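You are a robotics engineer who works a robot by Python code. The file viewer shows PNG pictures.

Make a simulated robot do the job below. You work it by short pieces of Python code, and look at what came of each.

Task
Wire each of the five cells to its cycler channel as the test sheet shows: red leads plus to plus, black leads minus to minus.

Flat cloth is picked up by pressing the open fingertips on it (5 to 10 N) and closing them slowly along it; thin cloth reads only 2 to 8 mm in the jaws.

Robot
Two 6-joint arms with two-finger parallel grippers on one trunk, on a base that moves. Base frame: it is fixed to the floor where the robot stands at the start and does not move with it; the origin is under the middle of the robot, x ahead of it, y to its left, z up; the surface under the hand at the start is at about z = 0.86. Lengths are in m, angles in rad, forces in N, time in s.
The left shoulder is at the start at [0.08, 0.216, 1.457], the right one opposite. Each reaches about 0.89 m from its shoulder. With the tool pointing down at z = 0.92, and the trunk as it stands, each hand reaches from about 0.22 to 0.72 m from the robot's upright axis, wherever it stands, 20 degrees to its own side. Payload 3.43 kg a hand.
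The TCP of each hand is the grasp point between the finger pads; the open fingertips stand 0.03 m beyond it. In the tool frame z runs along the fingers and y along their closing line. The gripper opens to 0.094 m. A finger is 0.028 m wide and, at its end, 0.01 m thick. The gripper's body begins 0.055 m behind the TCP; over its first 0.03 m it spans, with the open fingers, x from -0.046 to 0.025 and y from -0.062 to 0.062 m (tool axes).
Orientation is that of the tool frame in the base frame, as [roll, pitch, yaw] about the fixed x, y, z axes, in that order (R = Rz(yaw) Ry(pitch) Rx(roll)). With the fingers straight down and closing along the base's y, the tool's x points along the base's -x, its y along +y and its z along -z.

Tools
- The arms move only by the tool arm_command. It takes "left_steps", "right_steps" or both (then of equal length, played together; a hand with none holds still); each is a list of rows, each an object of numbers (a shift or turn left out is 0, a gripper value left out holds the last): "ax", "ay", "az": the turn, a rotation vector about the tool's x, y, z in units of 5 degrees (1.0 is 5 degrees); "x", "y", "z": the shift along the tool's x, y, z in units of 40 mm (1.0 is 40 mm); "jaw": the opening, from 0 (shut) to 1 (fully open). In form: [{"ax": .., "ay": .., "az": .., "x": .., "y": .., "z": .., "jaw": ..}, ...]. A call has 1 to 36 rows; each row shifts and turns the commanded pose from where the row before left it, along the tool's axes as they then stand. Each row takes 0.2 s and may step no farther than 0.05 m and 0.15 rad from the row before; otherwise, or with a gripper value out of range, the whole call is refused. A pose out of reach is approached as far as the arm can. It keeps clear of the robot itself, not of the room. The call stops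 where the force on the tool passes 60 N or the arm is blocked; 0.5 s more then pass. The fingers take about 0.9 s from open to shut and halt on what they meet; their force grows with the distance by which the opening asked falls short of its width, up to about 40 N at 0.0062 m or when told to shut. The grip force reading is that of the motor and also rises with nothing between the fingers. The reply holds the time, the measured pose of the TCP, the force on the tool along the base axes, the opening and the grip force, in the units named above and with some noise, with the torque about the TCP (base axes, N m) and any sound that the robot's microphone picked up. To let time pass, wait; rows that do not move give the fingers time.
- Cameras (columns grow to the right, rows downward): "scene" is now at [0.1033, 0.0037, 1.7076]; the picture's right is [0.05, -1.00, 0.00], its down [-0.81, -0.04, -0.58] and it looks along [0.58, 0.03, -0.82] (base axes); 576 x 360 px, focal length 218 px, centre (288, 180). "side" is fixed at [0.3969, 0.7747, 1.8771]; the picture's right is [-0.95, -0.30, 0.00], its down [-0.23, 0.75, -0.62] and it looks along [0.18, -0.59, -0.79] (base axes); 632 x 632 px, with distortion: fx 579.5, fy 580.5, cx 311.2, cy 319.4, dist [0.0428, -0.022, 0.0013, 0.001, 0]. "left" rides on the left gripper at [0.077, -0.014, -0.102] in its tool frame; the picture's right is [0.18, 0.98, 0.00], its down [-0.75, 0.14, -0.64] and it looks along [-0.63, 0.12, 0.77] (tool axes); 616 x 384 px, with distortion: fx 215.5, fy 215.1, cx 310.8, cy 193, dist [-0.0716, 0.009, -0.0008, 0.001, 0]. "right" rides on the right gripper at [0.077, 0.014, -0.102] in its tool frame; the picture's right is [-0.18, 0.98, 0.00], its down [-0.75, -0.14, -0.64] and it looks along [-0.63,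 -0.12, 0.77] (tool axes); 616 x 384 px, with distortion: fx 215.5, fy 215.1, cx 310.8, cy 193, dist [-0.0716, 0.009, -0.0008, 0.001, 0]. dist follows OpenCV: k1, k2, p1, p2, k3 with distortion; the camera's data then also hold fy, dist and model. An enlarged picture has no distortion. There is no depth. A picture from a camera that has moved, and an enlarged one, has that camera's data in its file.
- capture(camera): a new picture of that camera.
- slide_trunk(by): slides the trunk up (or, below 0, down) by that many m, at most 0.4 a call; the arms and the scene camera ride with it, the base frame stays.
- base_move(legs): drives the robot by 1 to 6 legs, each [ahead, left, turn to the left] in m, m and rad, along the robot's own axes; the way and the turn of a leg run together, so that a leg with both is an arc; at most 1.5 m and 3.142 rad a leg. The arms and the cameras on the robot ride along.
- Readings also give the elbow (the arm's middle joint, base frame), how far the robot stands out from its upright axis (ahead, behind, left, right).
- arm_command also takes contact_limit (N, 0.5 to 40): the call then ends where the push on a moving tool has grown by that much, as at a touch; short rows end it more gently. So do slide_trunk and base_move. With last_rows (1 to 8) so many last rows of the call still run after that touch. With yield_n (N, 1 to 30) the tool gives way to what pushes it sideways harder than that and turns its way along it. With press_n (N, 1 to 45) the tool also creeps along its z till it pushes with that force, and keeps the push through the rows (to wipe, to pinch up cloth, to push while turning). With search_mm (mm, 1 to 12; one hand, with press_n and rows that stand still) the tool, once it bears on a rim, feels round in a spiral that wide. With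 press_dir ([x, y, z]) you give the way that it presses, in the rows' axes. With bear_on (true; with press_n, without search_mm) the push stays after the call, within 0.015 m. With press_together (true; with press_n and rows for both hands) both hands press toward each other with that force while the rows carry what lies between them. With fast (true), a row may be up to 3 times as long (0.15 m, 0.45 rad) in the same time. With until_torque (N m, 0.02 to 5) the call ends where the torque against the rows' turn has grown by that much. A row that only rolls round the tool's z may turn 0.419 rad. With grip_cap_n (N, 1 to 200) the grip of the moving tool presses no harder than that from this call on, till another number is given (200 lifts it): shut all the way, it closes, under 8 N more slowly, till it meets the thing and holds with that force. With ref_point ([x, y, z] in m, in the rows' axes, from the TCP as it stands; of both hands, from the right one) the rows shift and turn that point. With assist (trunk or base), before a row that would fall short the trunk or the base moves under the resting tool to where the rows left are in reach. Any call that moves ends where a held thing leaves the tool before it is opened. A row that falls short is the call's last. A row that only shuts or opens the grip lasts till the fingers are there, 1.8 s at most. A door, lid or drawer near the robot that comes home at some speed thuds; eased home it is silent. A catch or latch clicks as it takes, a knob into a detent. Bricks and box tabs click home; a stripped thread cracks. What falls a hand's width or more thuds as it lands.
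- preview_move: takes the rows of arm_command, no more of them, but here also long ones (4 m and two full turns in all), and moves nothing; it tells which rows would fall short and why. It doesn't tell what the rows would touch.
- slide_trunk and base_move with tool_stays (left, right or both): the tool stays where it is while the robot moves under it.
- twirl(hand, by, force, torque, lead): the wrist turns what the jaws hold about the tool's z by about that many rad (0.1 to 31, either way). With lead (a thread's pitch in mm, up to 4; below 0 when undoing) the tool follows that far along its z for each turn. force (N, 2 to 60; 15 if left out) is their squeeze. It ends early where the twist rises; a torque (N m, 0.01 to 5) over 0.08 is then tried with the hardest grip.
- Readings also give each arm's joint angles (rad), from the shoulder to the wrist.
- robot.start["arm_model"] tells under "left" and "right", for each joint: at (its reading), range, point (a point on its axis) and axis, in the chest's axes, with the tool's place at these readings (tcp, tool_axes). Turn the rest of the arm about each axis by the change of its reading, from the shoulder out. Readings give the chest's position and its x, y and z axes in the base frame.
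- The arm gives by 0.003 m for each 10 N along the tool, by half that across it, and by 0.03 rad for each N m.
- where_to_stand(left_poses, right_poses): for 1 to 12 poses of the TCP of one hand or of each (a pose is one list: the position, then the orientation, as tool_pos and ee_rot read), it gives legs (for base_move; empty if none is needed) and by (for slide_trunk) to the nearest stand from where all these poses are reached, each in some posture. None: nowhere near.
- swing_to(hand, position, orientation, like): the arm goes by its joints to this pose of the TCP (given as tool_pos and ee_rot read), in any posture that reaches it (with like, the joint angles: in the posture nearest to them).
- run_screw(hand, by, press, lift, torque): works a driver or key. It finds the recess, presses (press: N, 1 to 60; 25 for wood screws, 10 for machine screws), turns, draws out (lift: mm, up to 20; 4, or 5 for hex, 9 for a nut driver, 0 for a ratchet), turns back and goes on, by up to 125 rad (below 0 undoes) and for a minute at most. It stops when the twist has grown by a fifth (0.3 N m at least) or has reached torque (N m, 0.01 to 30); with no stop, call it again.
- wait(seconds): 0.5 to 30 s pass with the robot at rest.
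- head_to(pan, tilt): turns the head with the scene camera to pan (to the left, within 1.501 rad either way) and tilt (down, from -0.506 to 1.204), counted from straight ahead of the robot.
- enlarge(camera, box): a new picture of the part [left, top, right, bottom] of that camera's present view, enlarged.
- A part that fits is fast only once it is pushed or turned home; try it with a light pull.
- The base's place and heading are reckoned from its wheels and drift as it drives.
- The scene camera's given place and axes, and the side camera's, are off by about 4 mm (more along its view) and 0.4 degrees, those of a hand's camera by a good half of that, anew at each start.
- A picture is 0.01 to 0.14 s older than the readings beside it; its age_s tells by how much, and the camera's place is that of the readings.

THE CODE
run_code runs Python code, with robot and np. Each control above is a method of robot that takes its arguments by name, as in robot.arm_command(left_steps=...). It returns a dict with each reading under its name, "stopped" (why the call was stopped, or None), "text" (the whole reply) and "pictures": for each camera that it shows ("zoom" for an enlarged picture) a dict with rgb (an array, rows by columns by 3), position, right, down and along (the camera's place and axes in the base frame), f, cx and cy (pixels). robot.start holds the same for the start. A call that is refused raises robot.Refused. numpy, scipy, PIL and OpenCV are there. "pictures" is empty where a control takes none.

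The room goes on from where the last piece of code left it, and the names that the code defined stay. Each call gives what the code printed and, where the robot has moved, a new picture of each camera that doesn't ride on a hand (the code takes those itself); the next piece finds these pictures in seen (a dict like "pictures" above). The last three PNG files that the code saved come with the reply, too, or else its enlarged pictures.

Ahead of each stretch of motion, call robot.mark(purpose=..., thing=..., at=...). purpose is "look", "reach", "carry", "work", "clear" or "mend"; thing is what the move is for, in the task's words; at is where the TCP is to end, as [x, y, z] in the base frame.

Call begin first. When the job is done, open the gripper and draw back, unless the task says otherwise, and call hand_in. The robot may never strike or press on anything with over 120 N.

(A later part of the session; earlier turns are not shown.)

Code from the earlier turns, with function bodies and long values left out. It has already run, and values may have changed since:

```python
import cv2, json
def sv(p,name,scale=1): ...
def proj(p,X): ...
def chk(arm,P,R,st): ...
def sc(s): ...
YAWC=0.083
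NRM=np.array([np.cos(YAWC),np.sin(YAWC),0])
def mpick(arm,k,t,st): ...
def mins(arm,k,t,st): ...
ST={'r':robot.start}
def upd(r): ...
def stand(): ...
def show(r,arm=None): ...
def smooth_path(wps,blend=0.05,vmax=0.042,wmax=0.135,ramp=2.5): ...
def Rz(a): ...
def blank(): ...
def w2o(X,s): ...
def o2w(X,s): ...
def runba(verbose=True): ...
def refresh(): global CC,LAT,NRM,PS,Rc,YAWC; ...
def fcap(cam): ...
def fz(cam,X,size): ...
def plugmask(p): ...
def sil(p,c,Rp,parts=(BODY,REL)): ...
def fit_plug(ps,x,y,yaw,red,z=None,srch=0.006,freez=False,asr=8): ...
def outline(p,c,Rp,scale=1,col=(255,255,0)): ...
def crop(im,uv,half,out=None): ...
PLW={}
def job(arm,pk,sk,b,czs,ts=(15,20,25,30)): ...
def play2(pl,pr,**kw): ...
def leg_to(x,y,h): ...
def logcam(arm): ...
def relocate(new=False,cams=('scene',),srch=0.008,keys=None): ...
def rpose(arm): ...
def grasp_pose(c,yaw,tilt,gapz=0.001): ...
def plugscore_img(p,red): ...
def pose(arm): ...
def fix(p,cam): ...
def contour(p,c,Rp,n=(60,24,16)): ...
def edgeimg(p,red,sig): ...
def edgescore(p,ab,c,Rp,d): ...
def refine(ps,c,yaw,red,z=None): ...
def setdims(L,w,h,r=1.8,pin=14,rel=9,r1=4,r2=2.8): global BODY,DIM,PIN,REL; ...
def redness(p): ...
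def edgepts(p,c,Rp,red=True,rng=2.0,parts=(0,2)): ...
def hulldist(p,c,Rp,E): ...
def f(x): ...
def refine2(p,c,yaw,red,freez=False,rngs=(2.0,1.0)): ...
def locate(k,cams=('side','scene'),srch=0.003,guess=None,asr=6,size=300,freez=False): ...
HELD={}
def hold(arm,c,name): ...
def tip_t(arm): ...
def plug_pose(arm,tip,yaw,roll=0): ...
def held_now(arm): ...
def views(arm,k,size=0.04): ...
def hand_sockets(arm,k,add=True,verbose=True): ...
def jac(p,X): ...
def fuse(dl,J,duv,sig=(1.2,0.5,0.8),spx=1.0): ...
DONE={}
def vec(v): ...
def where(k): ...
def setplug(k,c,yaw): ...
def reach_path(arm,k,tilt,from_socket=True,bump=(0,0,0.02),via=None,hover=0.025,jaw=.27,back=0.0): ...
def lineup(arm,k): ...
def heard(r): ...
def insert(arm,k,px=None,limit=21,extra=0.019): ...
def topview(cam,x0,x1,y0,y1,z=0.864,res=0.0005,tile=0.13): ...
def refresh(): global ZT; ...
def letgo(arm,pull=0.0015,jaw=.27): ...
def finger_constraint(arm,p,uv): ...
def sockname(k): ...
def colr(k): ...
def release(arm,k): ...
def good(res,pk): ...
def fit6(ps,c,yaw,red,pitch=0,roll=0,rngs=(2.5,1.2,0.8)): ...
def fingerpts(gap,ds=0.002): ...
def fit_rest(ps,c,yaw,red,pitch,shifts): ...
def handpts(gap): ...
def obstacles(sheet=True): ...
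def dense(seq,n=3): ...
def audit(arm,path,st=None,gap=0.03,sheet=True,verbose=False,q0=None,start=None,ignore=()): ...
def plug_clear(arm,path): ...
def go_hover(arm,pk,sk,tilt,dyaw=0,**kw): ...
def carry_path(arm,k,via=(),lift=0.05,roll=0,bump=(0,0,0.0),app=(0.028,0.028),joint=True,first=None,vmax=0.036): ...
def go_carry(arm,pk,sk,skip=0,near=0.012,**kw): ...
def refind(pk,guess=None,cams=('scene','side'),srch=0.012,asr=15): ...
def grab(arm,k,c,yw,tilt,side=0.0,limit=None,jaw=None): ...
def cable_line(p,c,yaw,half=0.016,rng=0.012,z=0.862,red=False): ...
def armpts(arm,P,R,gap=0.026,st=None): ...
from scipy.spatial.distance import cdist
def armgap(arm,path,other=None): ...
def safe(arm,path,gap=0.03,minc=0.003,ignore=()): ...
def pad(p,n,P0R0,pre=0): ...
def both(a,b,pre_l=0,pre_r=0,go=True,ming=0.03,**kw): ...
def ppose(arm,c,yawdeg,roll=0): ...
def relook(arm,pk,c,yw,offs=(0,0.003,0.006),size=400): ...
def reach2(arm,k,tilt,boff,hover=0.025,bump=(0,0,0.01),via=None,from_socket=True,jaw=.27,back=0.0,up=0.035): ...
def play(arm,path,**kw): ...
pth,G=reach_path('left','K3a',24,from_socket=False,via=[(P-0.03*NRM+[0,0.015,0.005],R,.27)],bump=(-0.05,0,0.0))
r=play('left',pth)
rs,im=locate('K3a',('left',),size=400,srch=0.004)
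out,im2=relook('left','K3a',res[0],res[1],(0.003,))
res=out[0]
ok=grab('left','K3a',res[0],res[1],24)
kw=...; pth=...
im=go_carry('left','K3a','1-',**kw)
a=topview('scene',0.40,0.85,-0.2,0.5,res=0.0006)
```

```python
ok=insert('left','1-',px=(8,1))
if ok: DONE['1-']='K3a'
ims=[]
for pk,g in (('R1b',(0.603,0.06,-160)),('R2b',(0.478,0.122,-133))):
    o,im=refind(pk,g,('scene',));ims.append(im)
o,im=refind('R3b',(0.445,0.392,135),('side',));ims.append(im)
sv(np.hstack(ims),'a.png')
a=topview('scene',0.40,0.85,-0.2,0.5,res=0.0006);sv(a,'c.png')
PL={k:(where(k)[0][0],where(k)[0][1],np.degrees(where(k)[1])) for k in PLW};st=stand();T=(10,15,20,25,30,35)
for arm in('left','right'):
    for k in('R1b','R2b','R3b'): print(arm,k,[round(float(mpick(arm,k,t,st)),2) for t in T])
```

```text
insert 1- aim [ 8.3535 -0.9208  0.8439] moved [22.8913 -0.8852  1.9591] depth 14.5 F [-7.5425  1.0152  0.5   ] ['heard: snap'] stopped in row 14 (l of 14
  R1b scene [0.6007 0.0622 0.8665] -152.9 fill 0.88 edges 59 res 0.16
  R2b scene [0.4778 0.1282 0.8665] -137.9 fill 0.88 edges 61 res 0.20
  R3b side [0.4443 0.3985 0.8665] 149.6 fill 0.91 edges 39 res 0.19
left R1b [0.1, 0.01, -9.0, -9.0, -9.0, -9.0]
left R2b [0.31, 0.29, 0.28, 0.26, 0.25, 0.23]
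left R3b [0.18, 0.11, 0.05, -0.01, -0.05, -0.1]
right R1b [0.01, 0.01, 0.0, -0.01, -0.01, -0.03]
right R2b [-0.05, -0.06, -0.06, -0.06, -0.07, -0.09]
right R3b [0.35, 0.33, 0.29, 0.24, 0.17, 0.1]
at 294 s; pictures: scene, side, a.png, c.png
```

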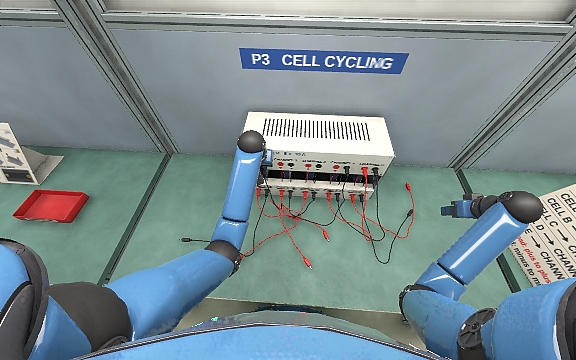

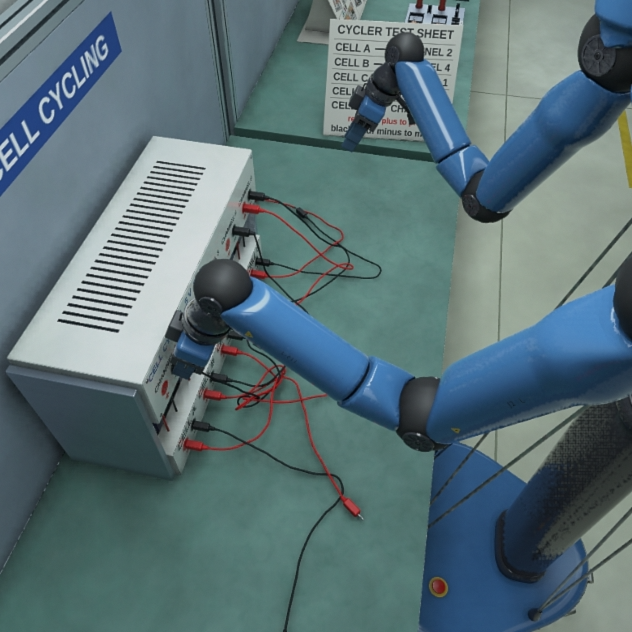

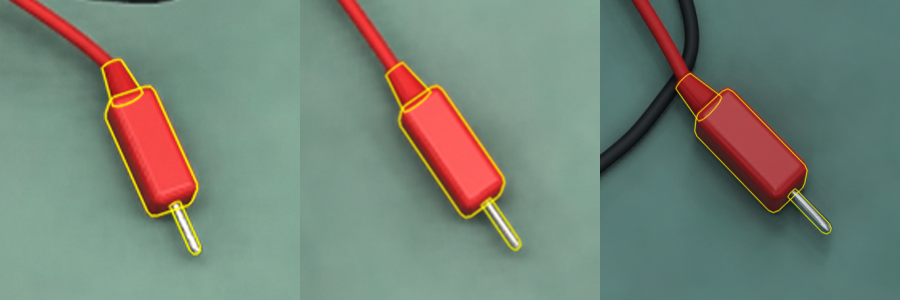

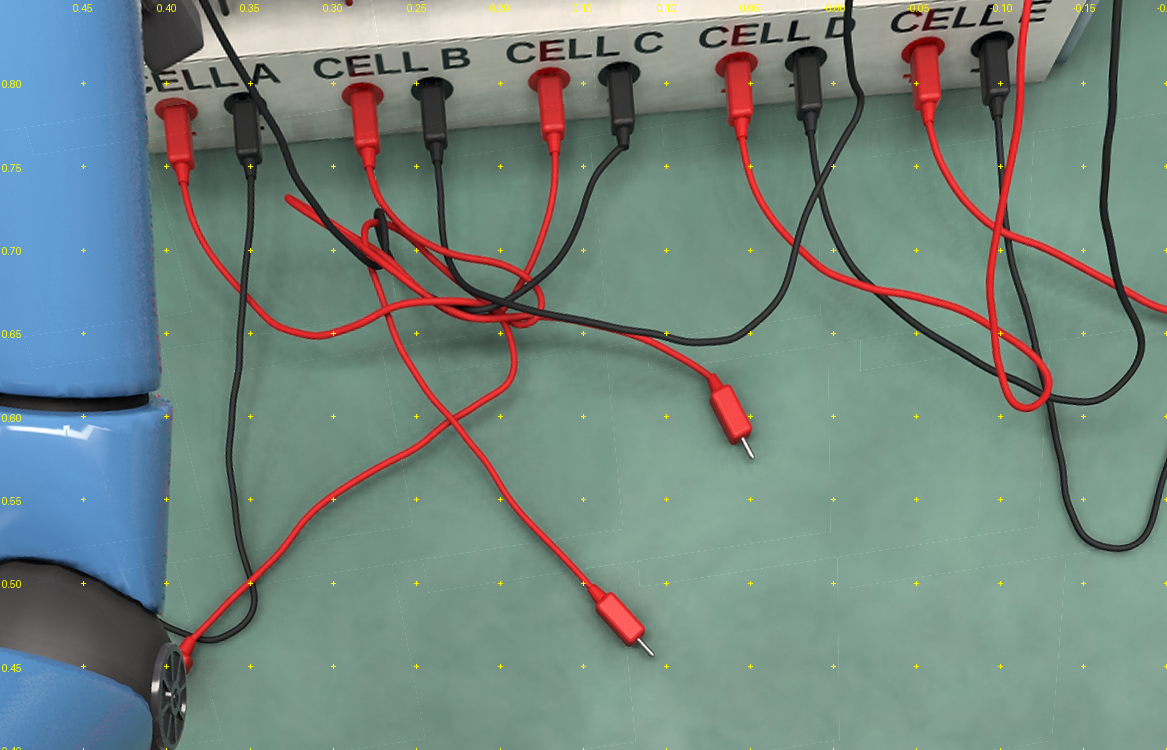

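```python
c,yw=where('R1b');st=stand()
for dy in (0,10,15,20,25,30):
    row=[]
    for t in (15,18,21,24):
        G,RG=grasp_pose(c,yw+np.radians(dy),np.radians(t));s=chk('left',G,RG,st);row.append((round(s[1],2),round(s[2],3)) if s else None)
    print(dy,row)
print([round(float(mins('left','1+',t,st)),2) for t in (15,18,21,24)])
```

```text
0 [None, None, None, None]
10 [(np.float64(0.48), np.float64(0.007)), (np.float64(0.34), np.float64(0.002)), None, None]
15 [(np.float64(0.55), np.float64(0.011)), (np.float64(0.47), np.float64(0.007)), (np.float64(0.33), np.float64(0.002)), None]
20 [(np.float64(0.61), np.float64(0.016)), (np.float64(0.56), np.float64(0.012)), (np.float64(0.48), np.float64(0.007)), (np.float64(0.36), np.float64(0.003))]
25 [(np.float64(0.67), np.float64(0.02)), (np.float64(0.63), np.float64(0.017)), (np.float64(0.58), np.float64(0.013)), (np.float64(0.51), np.float64(0.009))]
30 [(np.float64(0.69), np.float64(0.024)), (np.float64(0.69), np.float64(0.022)), (np.float64(0.66), np.float64(0.019)), (np.float64(0.61), np.float64(0.016))]
[0.14, 0.18, 0.23, 0.28]
at 294 s; pictures: none, as the robot has not moved
```

```python
CAB={'K3':[(0.724,0.343,1.094),(0.712,0.335,1.06),(0.70,0.315,1.0),(0.675,0.285,0.935),(0.69,0.31,0.93),(0.66,0.2,0.89)],
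     'K2':[(0.75,0.021,1.094),(0.735,0.015,1.06),(0.733,0.0,0.965),(0.69,0.035,0.915),(0.645,0.075,0.875)],
     'R4':[(0.756,-0.046,1.094),(0.70,-0.045,1.05),(0.62,-0.06,0.94),(0.58,-0.09,0.92)],
     'K4':[(0.76,-0.086,1.094),(0.71,-0.09,1.06),(0.66,-0.12,0.98),(0.60,-0.13,0.92)]}
def cabgap(arm,path,gap=0.026,names=None):
    out={};H=handpts(gap)
    for k in (names or CAB):
        p=np.array(CAB[k]);D=np.vstack([np.linspace(a,b,12) for a,b in zip(p[:-1],p[1:])])
        g=[(cdist(H[:,:3]@R.T+P,D).min(1)-H[:,3]).min() for P,R,j in path];out[k]=(round(float(min(g[2:] or g)),3),int(np.argmin(g[2:] or g))+2)
    return out
release('left','1-')
c,yw=where('R1b');setplug('R1b',c,yw+np.radians(25))
pth,G=reach_path('left','R1b',18,bump=(-0.09,0,0.01),jaw=0.27,back=0.005);setplug('R1b',c,yw)
n=len(pth);pth=[(P,R,0.27+0.13*min(1,max(0,(i-3)/6))) for i,(P,R,j) in enumerate(pth)]
print(np.array([np.r_[p[0]+0.03*p[1][:,2],sc(chk('left',p[0],p[1],stand()))] for p in pth]))
print(safe('left',pth),cabgap('left',pth+[(G,pth[-1][1],None)],0.038));blank()
```

```text
light pull: F(n,l,z) [ 0.9863  1.0234 -0.3   ] moved [-0.9064 -1.0099 -0.7529] []
[[0.7413 0.3451 1.102  0.2902]
 [0.7265 0.3408 1.1192 0.2212]
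 [0.7127 0.3281 1.1168 0.191 ]
 [0.6984 0.3119 1.1069 0.1794]
 [0.6844 0.2952 1.0961 0.1708]
 [0.6716 0.2786 1.0852 0.1689]
 [0.6596 0.2618 1.074  0.1707]
 [0.6481 0.245  1.0625 0.1736]
 [0.6379 0.2284 1.0509 0.1814]
 [0.6287 0.2119 1.039  0.193 ]
 [0.6202 0.1955 1.0269 0.2055]
 [0.613  0.1794 1.0147 0.2218]
 [0.607  0.1637 1.0024 0.2412]
 [0.6021 0.1484 0.99   0.2615]
 [0.5984 0.1334 0.9774 0.2856]
 [0.5961 0.1187 0.9647 0.3139]
 [0.5952 0.1048 0.9519 0.3435]
 [0.5959 0.0914 0.9391 0.3796]
 [0.5982 0.0786 0.9262 0.4226]
 [0.6    0.0692 0.9147 0.4336]
 [0.6016 0.0634 0.8983 0.3157]
 [0.6016 0.0634 0.8903 0.2777]]
  rows 22 joint margin 0.17  reach 0.035 jump 0.05 {'cycler/fing': (0.008, 0), 'walls/fing': (0.019, 0), 'plug1-/fing': (0.005, 0)}
  other arm 0.258 at row 20
True {'K3': (0.021, 3), 'K2': (0.015, 22), 'R4': (0.081, 20), 'K4': (0.14, 20)}
at 296 s; pictures: scene, side, a.png
```

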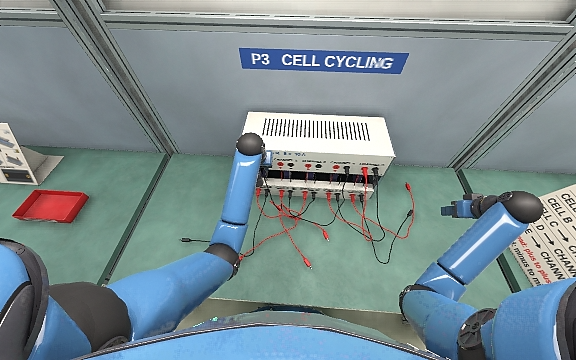

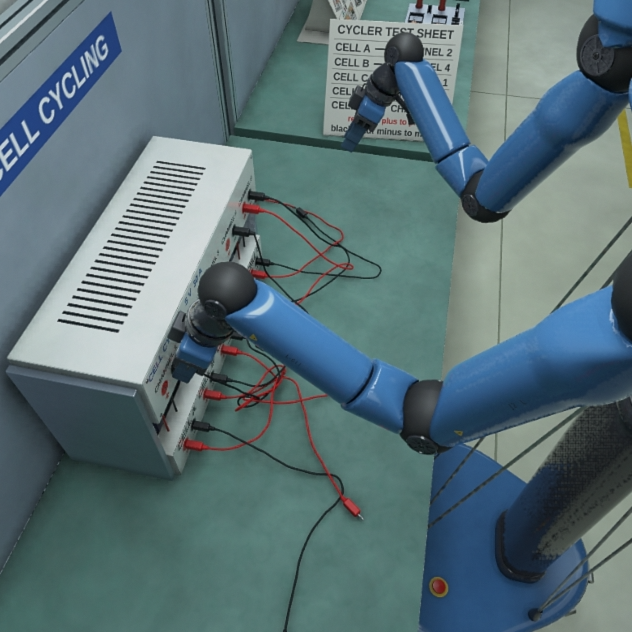

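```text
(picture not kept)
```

```python
robot.mark(purpose='reach',thing='red lead for channel 1 plus',at=vec(G))
r=play('left',pth);show(r,'left')
rs,im=locate('R1b',('left',),size=400,srch=0.006);res=rs[0];print(good(res,'R1b'));sv(im,'a.png')
c=fcap('left');sv(cv2.resize(c['rgb'],None,fx=1.5,fy=1.5,interpolation=cv2.INTER_CUBIC),'c.png')
p=fz('side',np.array([0.68,0.24,0.93]),0.12);sv(cv2.resize(p['rgb'],None,fx=1.5,fy=1.5,interpolation=cv2.INTER_CUBIC),'b.png')
```

```text
t 300.6 stopped: None
  left [0.6092 0.0719 0.9182] [-3.138  0.314  0.911] F [-0.1, -0.1, 0.3] T [-0.01, 0.0, -0.01] gap 0.0376 0.0 q [-0.61  0.54  0.    0.84  0.31 -1.44 -1.77]
  stand [0.1358 0.1541 0.0998 1.5018] ["left joints allow a turn about the tool's z of: [1.222, -4.712]"]
  R1b left [0.5996 0.0626 0.8665] -153.3 fill 0.65 edges 38 res 0.28
  fit doubtful (array([0.5996, 0.0626, 0.8665]), np.float64(-2.676454392239188), np.float64(0.6477592829097382), 38, 0.2777718314765745) [0.6007 0.0622 0.8665] -2.668268915117968
False
at 301 s; pictures: scene, side, a.png, c.png, b.png
```

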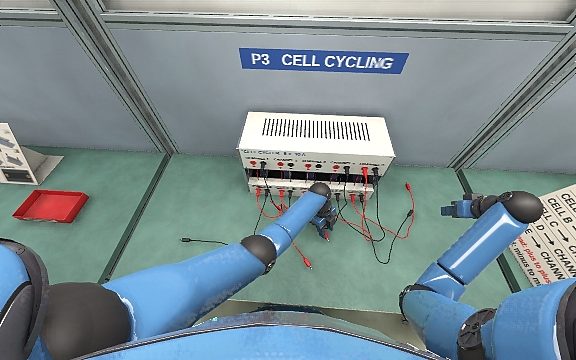

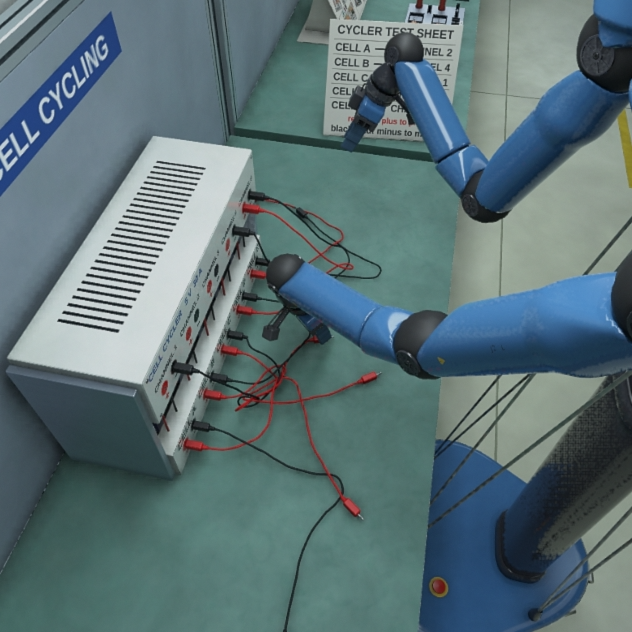

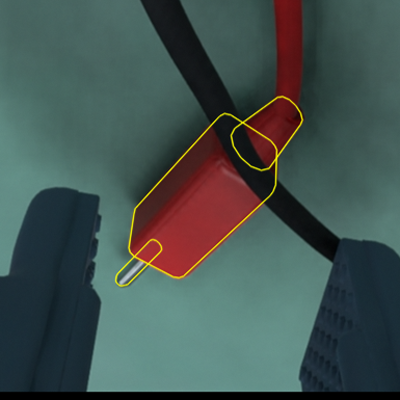

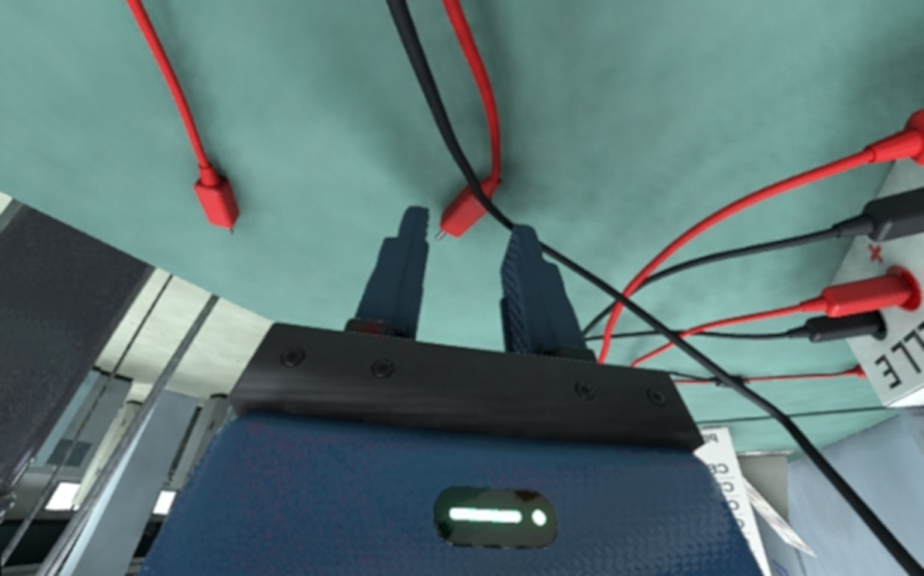

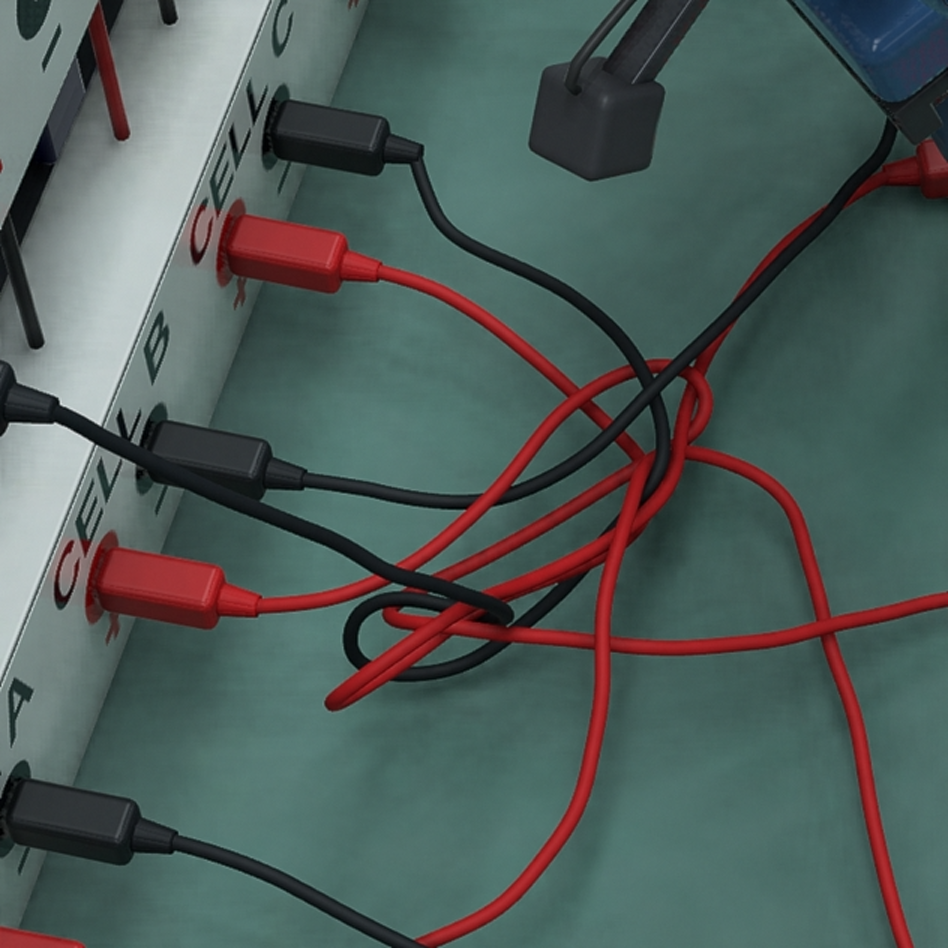

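```python
ph=fcap('left');Cs=np.array(fcap('scene')['position'])
px=np.array([(395,0),(420,80),(445,140),(470,180),(490,207),(512,226),(560,258),(620,297),(700,356),(780,420)])/1.5
poly=np.vstack([np.linspace(a,b,30) for a,b in zip(px[:-1],px[1:])])
app=[(0.6545,0.15),(0.6485,0.11),(0.645,0.09),(0.644,0.075),(0.647,0.055),(0.658,0.043),(0.675,0.032),(0.70,0.024),(0.73,0.011),(0.76,-0.004)]
out=[]
for a in app:
    A=np.array([*a,0.864]);zs=np.arange(0.862,1.0,0.001);X=A+(Cs-A)*((zs-0.864)/(Cs[2]-0.864))[:,None]
    d=cdist(proj(ph,X),poly).min(1);i=d.argmin();out.append(X[i]);print(a,np.round(X[i],3),round(d[i],1))
G,RG=grasp_pose(res[0],res[1]+np.radians(25),np.radians(18),gapz=0.0014)
D=np.array(out);print('in tool frame at grasp (x back, y, z):');print(np.round((D-G)@RG*1e3))
blank()
```

```text
(0.6545, 0.15) [0.634 0.151 0.907] 1.1
(0.6485, 0.11) [0.628 0.113 0.908] 0.5
(0.645, 0.09) [0.627 0.093 0.903] 0.5
(0.644, 0.075) [0.628 0.079 0.899] 0.2
(0.647, 0.055) [0.633 0.059 0.895] 0.1
(0.658, 0.043) [0.641 0.048 0.9  ] 0.6
(0.675, 0.032) [0.653 0.039 0.909] 0.7
(0.7, 0.024) [0.668 0.034 0.925] 0.6
(0.73, 0.011) [0.686 0.025 0.944] 0.2
(0.76, -0.004) [0.703 0.015 0.962] 0.6
in tool frame at grasp (x back, y, z):
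[[ 72. -27. -37.]
 [ 40.  -9. -27.]
 [ 26.   3. -18.]
 [ 17.  12. -11.]
 [  6.  28.  -3.]
 [  2.  42.  -7.]
 [ -1.  57. -15.]
 [ -1.  72. -32.]
 [ -3.  91. -51.]
 [ -6. 110. -69.]]
at 301 s; pictures: a.png
```

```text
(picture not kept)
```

```python
X=np.array([0.62,0.06,0.885])
pS=fz('side',X,0.05);pC=fz('scene',X,0.05);pH=fz('left',X,0.05)
sv(pS['rgb'],'a.png');sv(cv2.resize(pC['rgb'],None,fx=1.6,fy=1.6,interpolation=cv2.INTER_CUBIC),'b.png');sv(cv2.resize(pH['rgb'],None,fx=1.6,fy=1.6,interpolation=cv2.INTER_CUBIC),'c.png')
print(ST['r']['left_force'])
```

```text
[-0.1, -0.1, 0.3]
at 301 s; pictures: a.png, b.png, c.png
```

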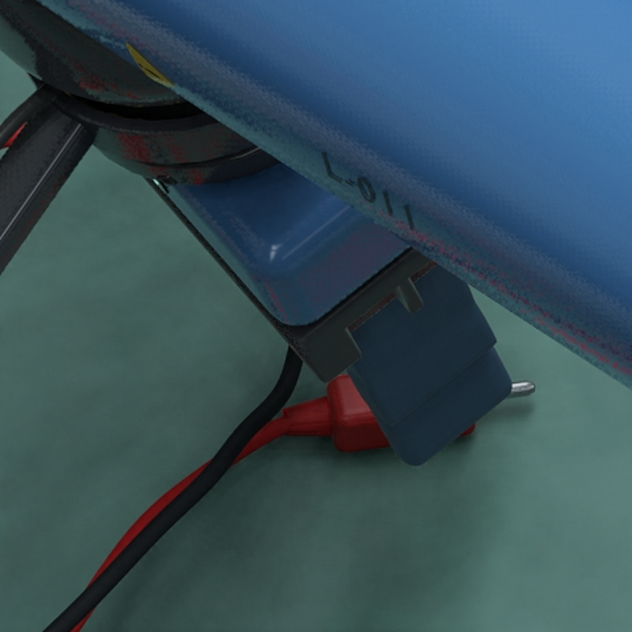

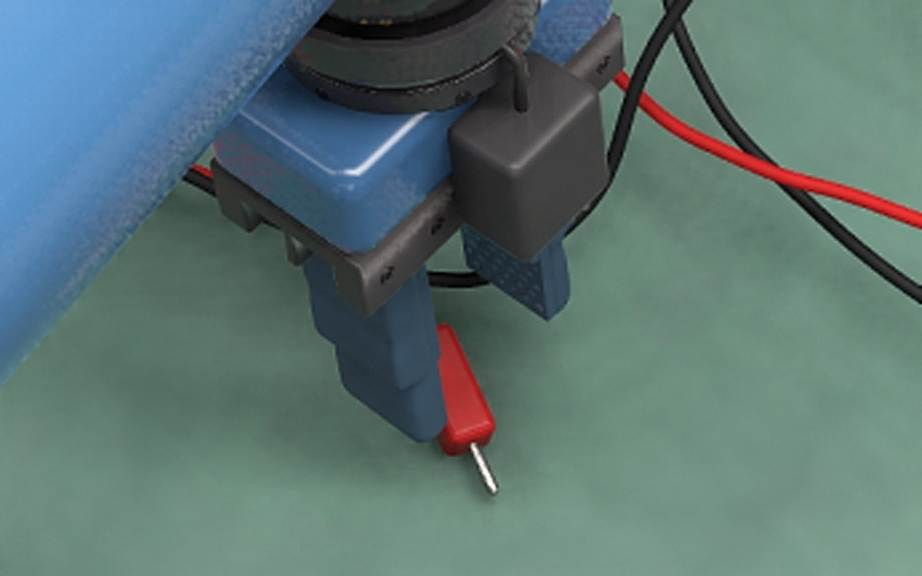

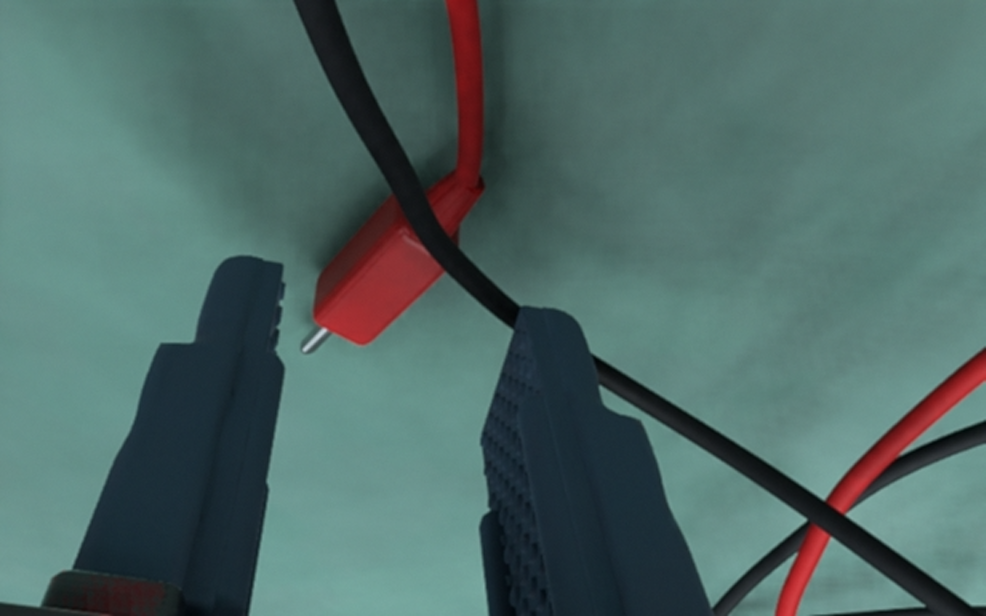

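```python
yh=res[1]+np.radians(25);d=np.array([np.cos(yh),np.sin(yh),0]);P,R=pose('left')
G,RG=grasp_pose(res[0],yh,np.radians(18),gapz=0.0014)
w=[(P,R),(G+0.022*d+[0,0,0.024],RG),(G+0.022*d+[0,0,0.006],RG),(G+[0,0,0.002],RG),(G,RG)]
pth=smooth_path(w,blend=0.008,vmax=0.011,ramp=1.5);print(len(pth))
if safe('left',pth,0.038):
    robot.mark(purpose='reach',thing='red lead for channel 1 plus',at=vec(G))
    r=play('left',pth);show(r,'left');print((pose('left')[0]-G)*1e3)
pH=fz('left',res[0]+[0,0,0.01],0.05);sv(cv2.resize(pH['rgb'],None,fx=1.6,fy=1.6,interpolation=cv2.INTER_CUBIC),'c.png')
pS=fz('side',X,0.05);sv(pS['rgb'],'a.png')
```

```text
7
  rows 7 joint margin 0.57  reach 0.020 jump 0.02 {'table': (0.001, 6)}
  other arm 0.245 at row 3
t 302.9 stopped: None
  left [0.605  0.0709 0.8933] [-3.138  0.313  0.903] F [0.8, -0.5, 0.2] T [0.01, -0.02, 0.01] gap 0.0376 0.1 q [-0.62  0.57  0.    0.7   0.32 -1.34 -1.8 ]
  stand [0.1359 0.1541 0.0998 1.5018] ["left joints allow a turn about the tool's z of: [1.047, -4.712]"]
[-1.952  -0.2724 -0.519 ]
at 303 s; pictures: scene, side, c.png, a.png
```

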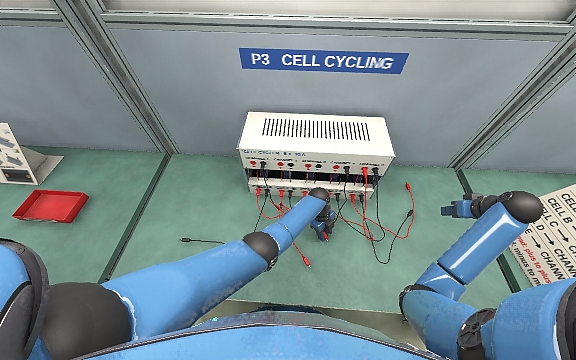

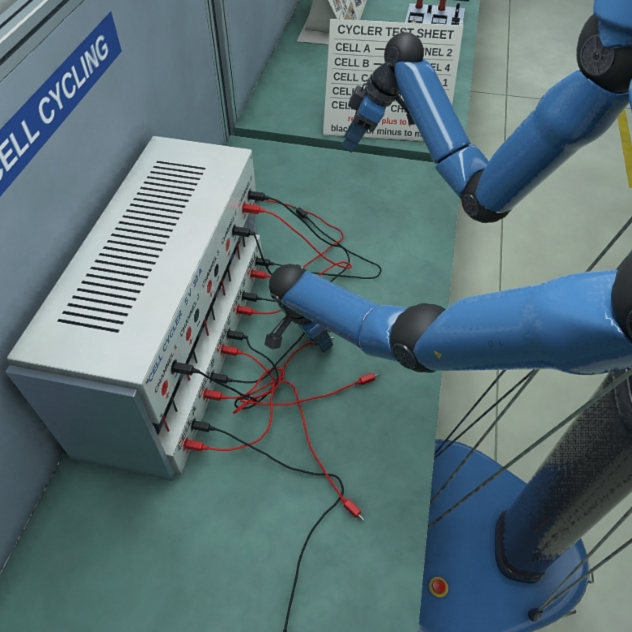

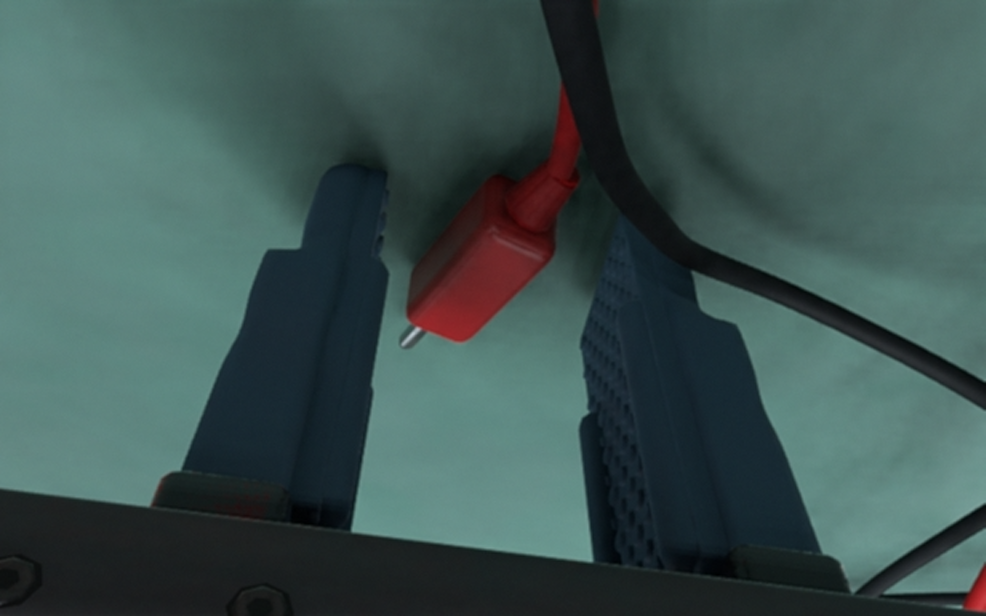

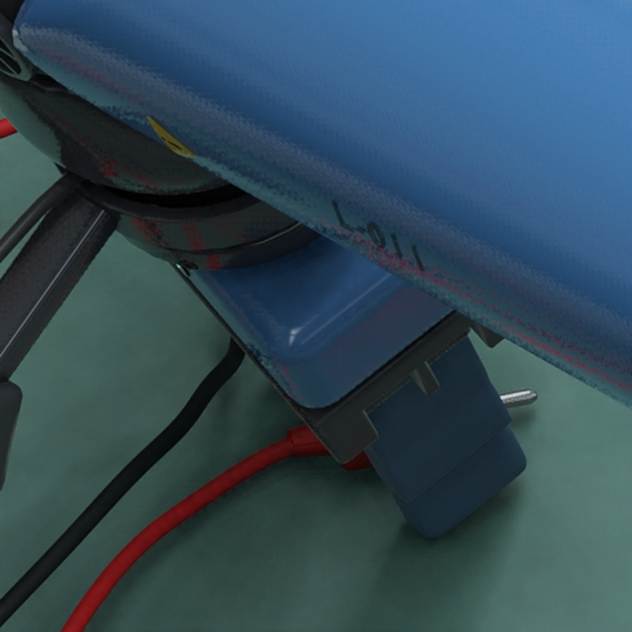

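```python
r=upd(robot.arm_command(left_steps=[{'jaw':0.3},{'jaw':0.2},{'jaw':0}]));show(r,'left')
P,R=pose('left');p=fz('left',res[0],0.036)
yh2=np.arctan2(-R[0,1],R[1,1])
tiles=[]
for o in(-0.002,0,0.002):
    c2,y2,n,e=refine2(p,res[0]+o*d,yh2,True,False);print(o,(c2-res[0])@d*1e3,np.degrees(y2-yh2),n,e)
    tiles.append(crop(outline(p,res[0]+o*d,Rz(np.degrees(yh2))),proj(p,res[0]),150,400))
sv(np.hstack(tiles),'a.png')
```

```text
t 304.4 stopped: None
  left [0.6049 0.0704 0.8936] [3.139 0.319 0.9  ] F [-0.3, -0.6, 1.2] T [-0.01, 0.01, 0.01] gap 0.0128 40.0 q [-0.62  0.56  0.    0.71  0.32 -1.34 -1.81]
  stand [0.1356 0.1542 0.0998 1.5019] ["left joints allow a turn about the tool's z of: [1.047, -4.712]"]
-0.002 1.3413476575222418 0.5382064853393089 31 0.15172603470075302
0 1.5978669278801971 0.6082542253594534 36 0.14078725925698343
0.002 1.616850610918124 0.5792606871974786 37 0.14055712263867842
at 304 s; pictures: scene, side, a.png
```

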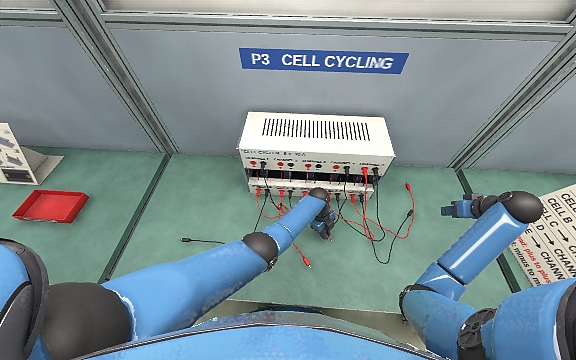

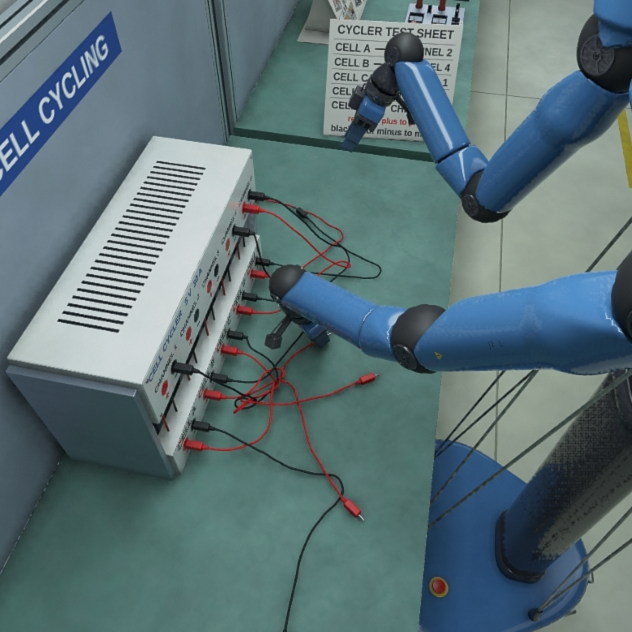

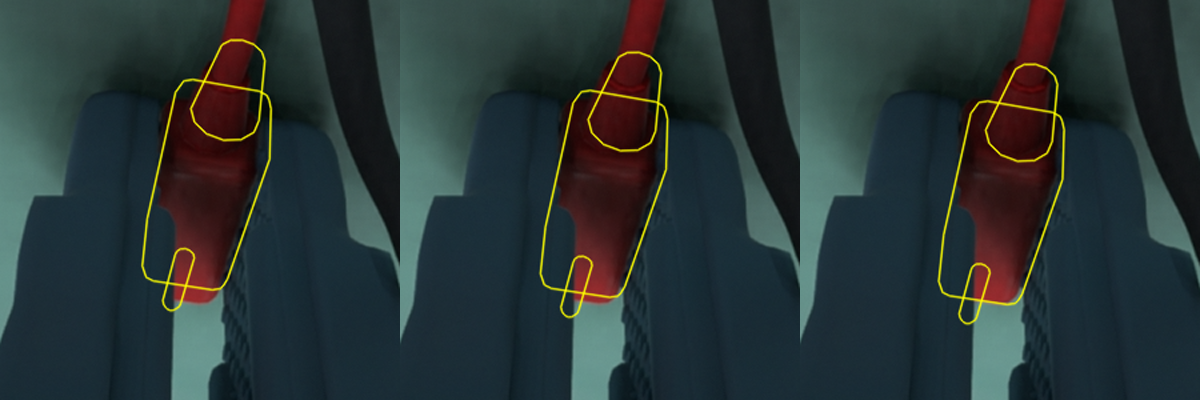

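```python
hold('left',res[0]+0.0016*d,'R1b')
P,R=pose('left');Ppre,Rpre=plug_pose('left',PS['1+']-0.008*NRM,YAWC)
mid=ppose('left',(0.62,0.275,1.045),-25)
w=[(P,R),(P+0.018*d+[0,0,0.014],R),ppose('left',(0.555,0.045,0.915),-112),ppose('left',(0.55,0.14,0.975),-75),mid]
p1=smooth_path(w,vmax=0.028,blend=0.03)
p2=smooth_path([mid,(Ppre-0.045*NRM+[0,-0.005,-0.003],Rpre),(Ppre-0.008*NRM,Rpre),(Ppre,Rpre)],vmax=0.025,blend=0.03)
print(len(p1),len(p2),np.round(plug_clear('left',p1+p2)*1e3).astype(int));ok=safe('left',p1+p2,0.013);print(ok,cabgap('left',p1+p2,0.013))
if ok:
    robot.mark(purpose='carry',thing='red lead to channel 1 plus',at=vec(Ppre))
    r=play('left',p1);show(r,'left')
    a=topview('scene',0.40,0.85,-0.2,0.5,res=0.0006);sv(a,'c.png')
    p=fz('side',np.array([0.68,0.24,0.95]),0.14);sv(cv2.resize(p['rgb'],None,fx=1.5,fy=1.5,interpolation=cv2.INTER_CUBIC),'b.png')
```

```text
held {'c': array([-0.0015,  0.    ,  0.0286]), 'a': array([-0.9495,  0.    ,  0.3138]), 'tilt': np.float64(0.3191686686708247), 'name': 'R1b'}
17 9 [136 140 149 163 175 183 184 188 188 183 175 170 164 150 133 118 113 108  93  67  44  28  23  24  13   8]
  rows 26 joint margin 0.16  reach 0.021 jump 0.07 {'plug1-/fing': (0.015, 23), 'table': (0.001, 0)}
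  other arm 0.231 at row 4
True {'K3': (0.023, 23), 'K2': (0.057, 2), 'R4': (0.075, 2), 'K4': (0.138, 2)}
t 308.3 stopped: None
  left [0.6106 0.2786 1.0741] [3.133 0.318 2.702] F [-0.3, -0.4, -0.7] T [-0.03, -0.06, 0.0] gap 0.0127 40.4 q [-0.3   0.09  0.    1.99  0.07 -1.78 -0.22]
  stand [0.1361 0.154  0.0998 1.5018] ["left joints allow a turn about the tool's z of: [2.793, -3.142]"]
at 308 s; pictures: scene, side, c.png, b.png
```

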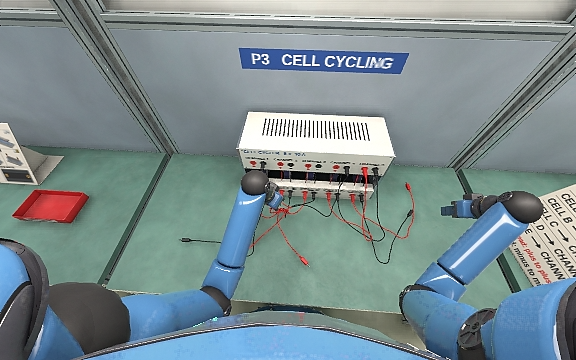

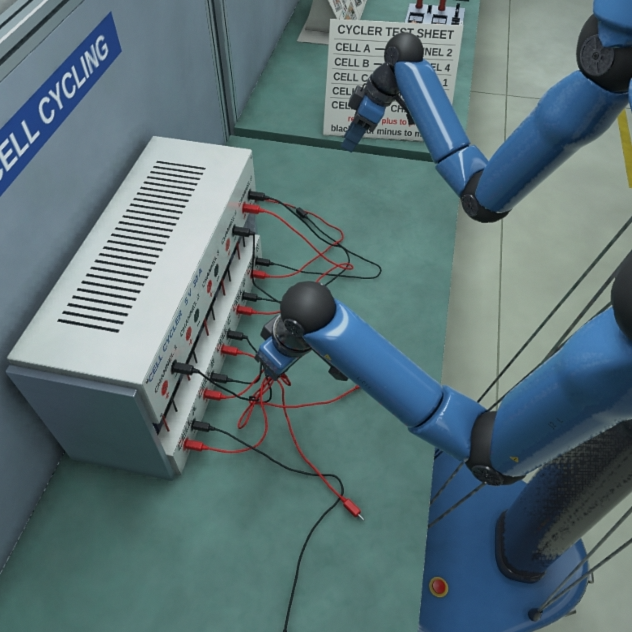

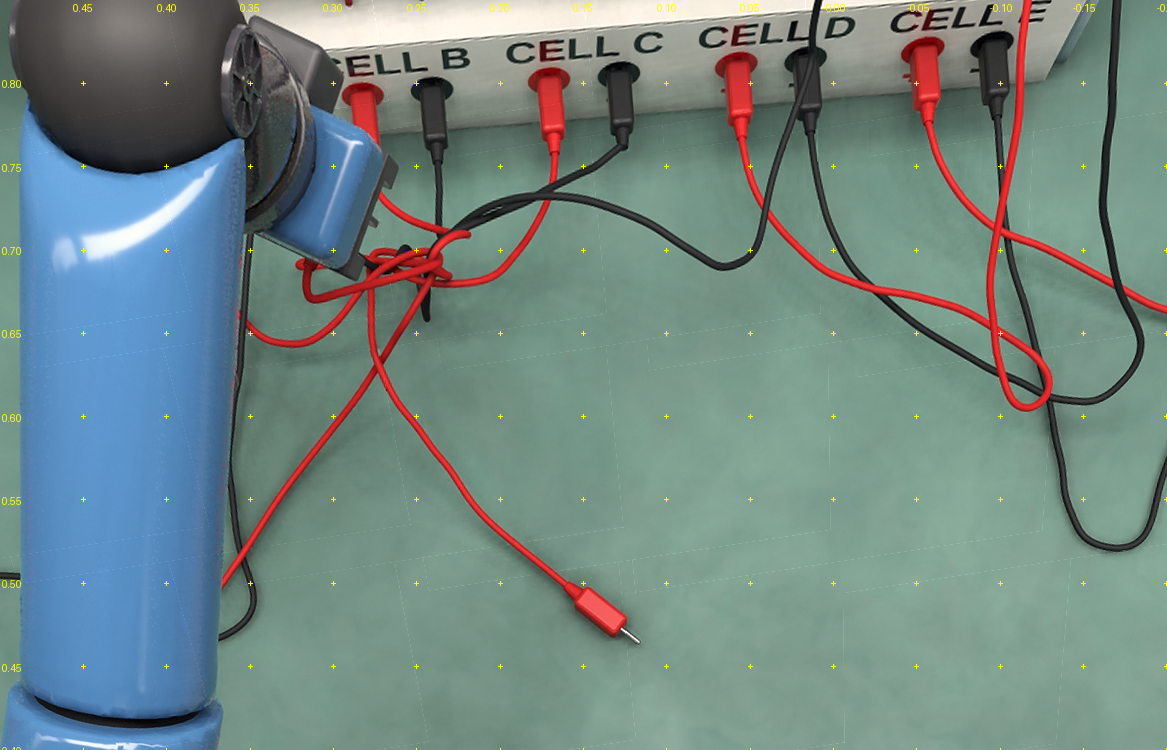

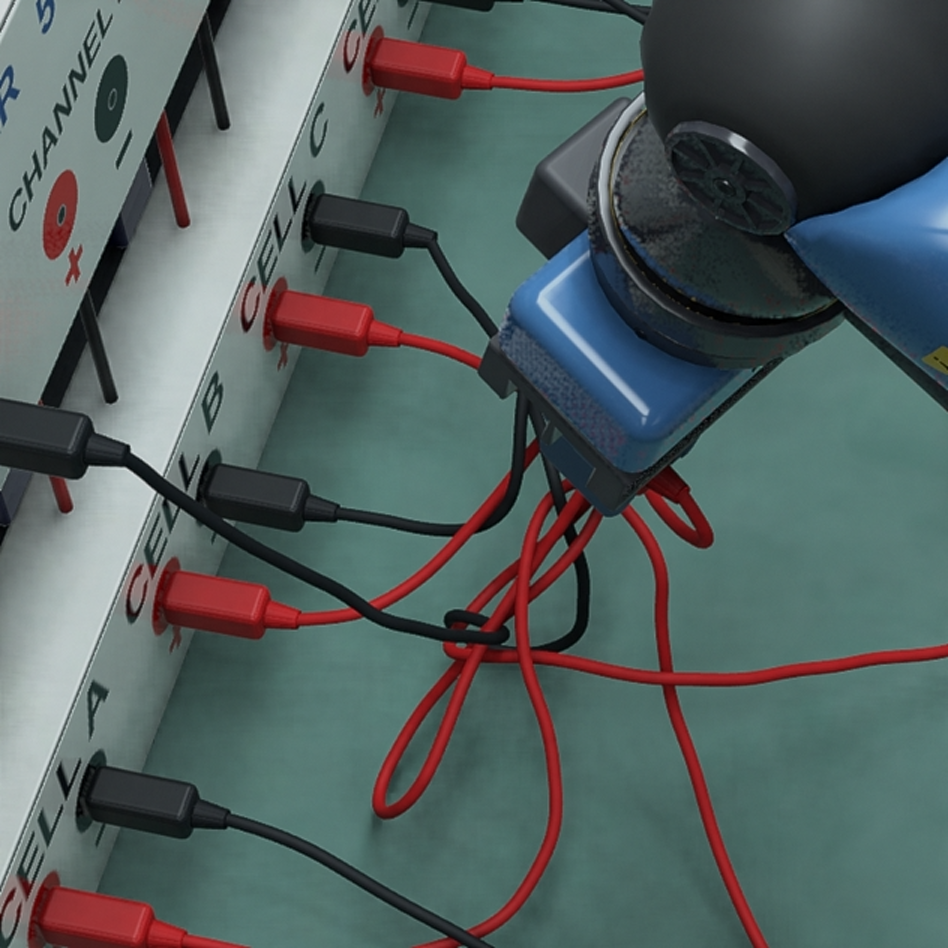

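```python
r=play('left',p2,contact_limit=6);show(r,'left')
if not r['stopped']: sv(lineup('left','1+'),'a.png')
a=topview('scene',0.40,0.85,-0.2,0.5,res=0.0006);sv(a,'c.png')
p=fz('side',np.array([0.68,0.26,0.97]),0.14);sv(cv2.resize(p['rgb'],None,fx=1.5,fy=1.5,interpolation=cv2.INTER_CUBIC),'b.png')
```

```text
t 315.2 stopped: None
  left [0.7134 0.3814 1.1198] [-3.136  0.319 -3.052] F [0.4, -0.1, -0.6] T [-0.02, -0.05, 0.03] gap 0.0127 40.0 q [-0.1   0.37  0.    1.76 -0.02 -1.81  0.08]
  stand [0.1361 0.1541 0.0998 1.5018] ["left joints allow a turn about the tool's z of: [2.967, -2.793]"]
  hand sees [('1-', 53, np.float64(12.12)), ('2+', 72, np.float64(12.03)), ('2-', 72, np.float64(12.09))] shift n,l,z [-0.7353 -0.7644  0.0036]
  socket - tip (n,l,z) [ 8.2553 -0.0743  1.4457] axis [0.2982 0.0155]
  side: disc edges 72 px/mm [[-15.2, -5.9, -3.2], [-3.0, 13.5, -8.4]]
at 315 s; pictures: scene, side, a.png, c.png, b.png
```

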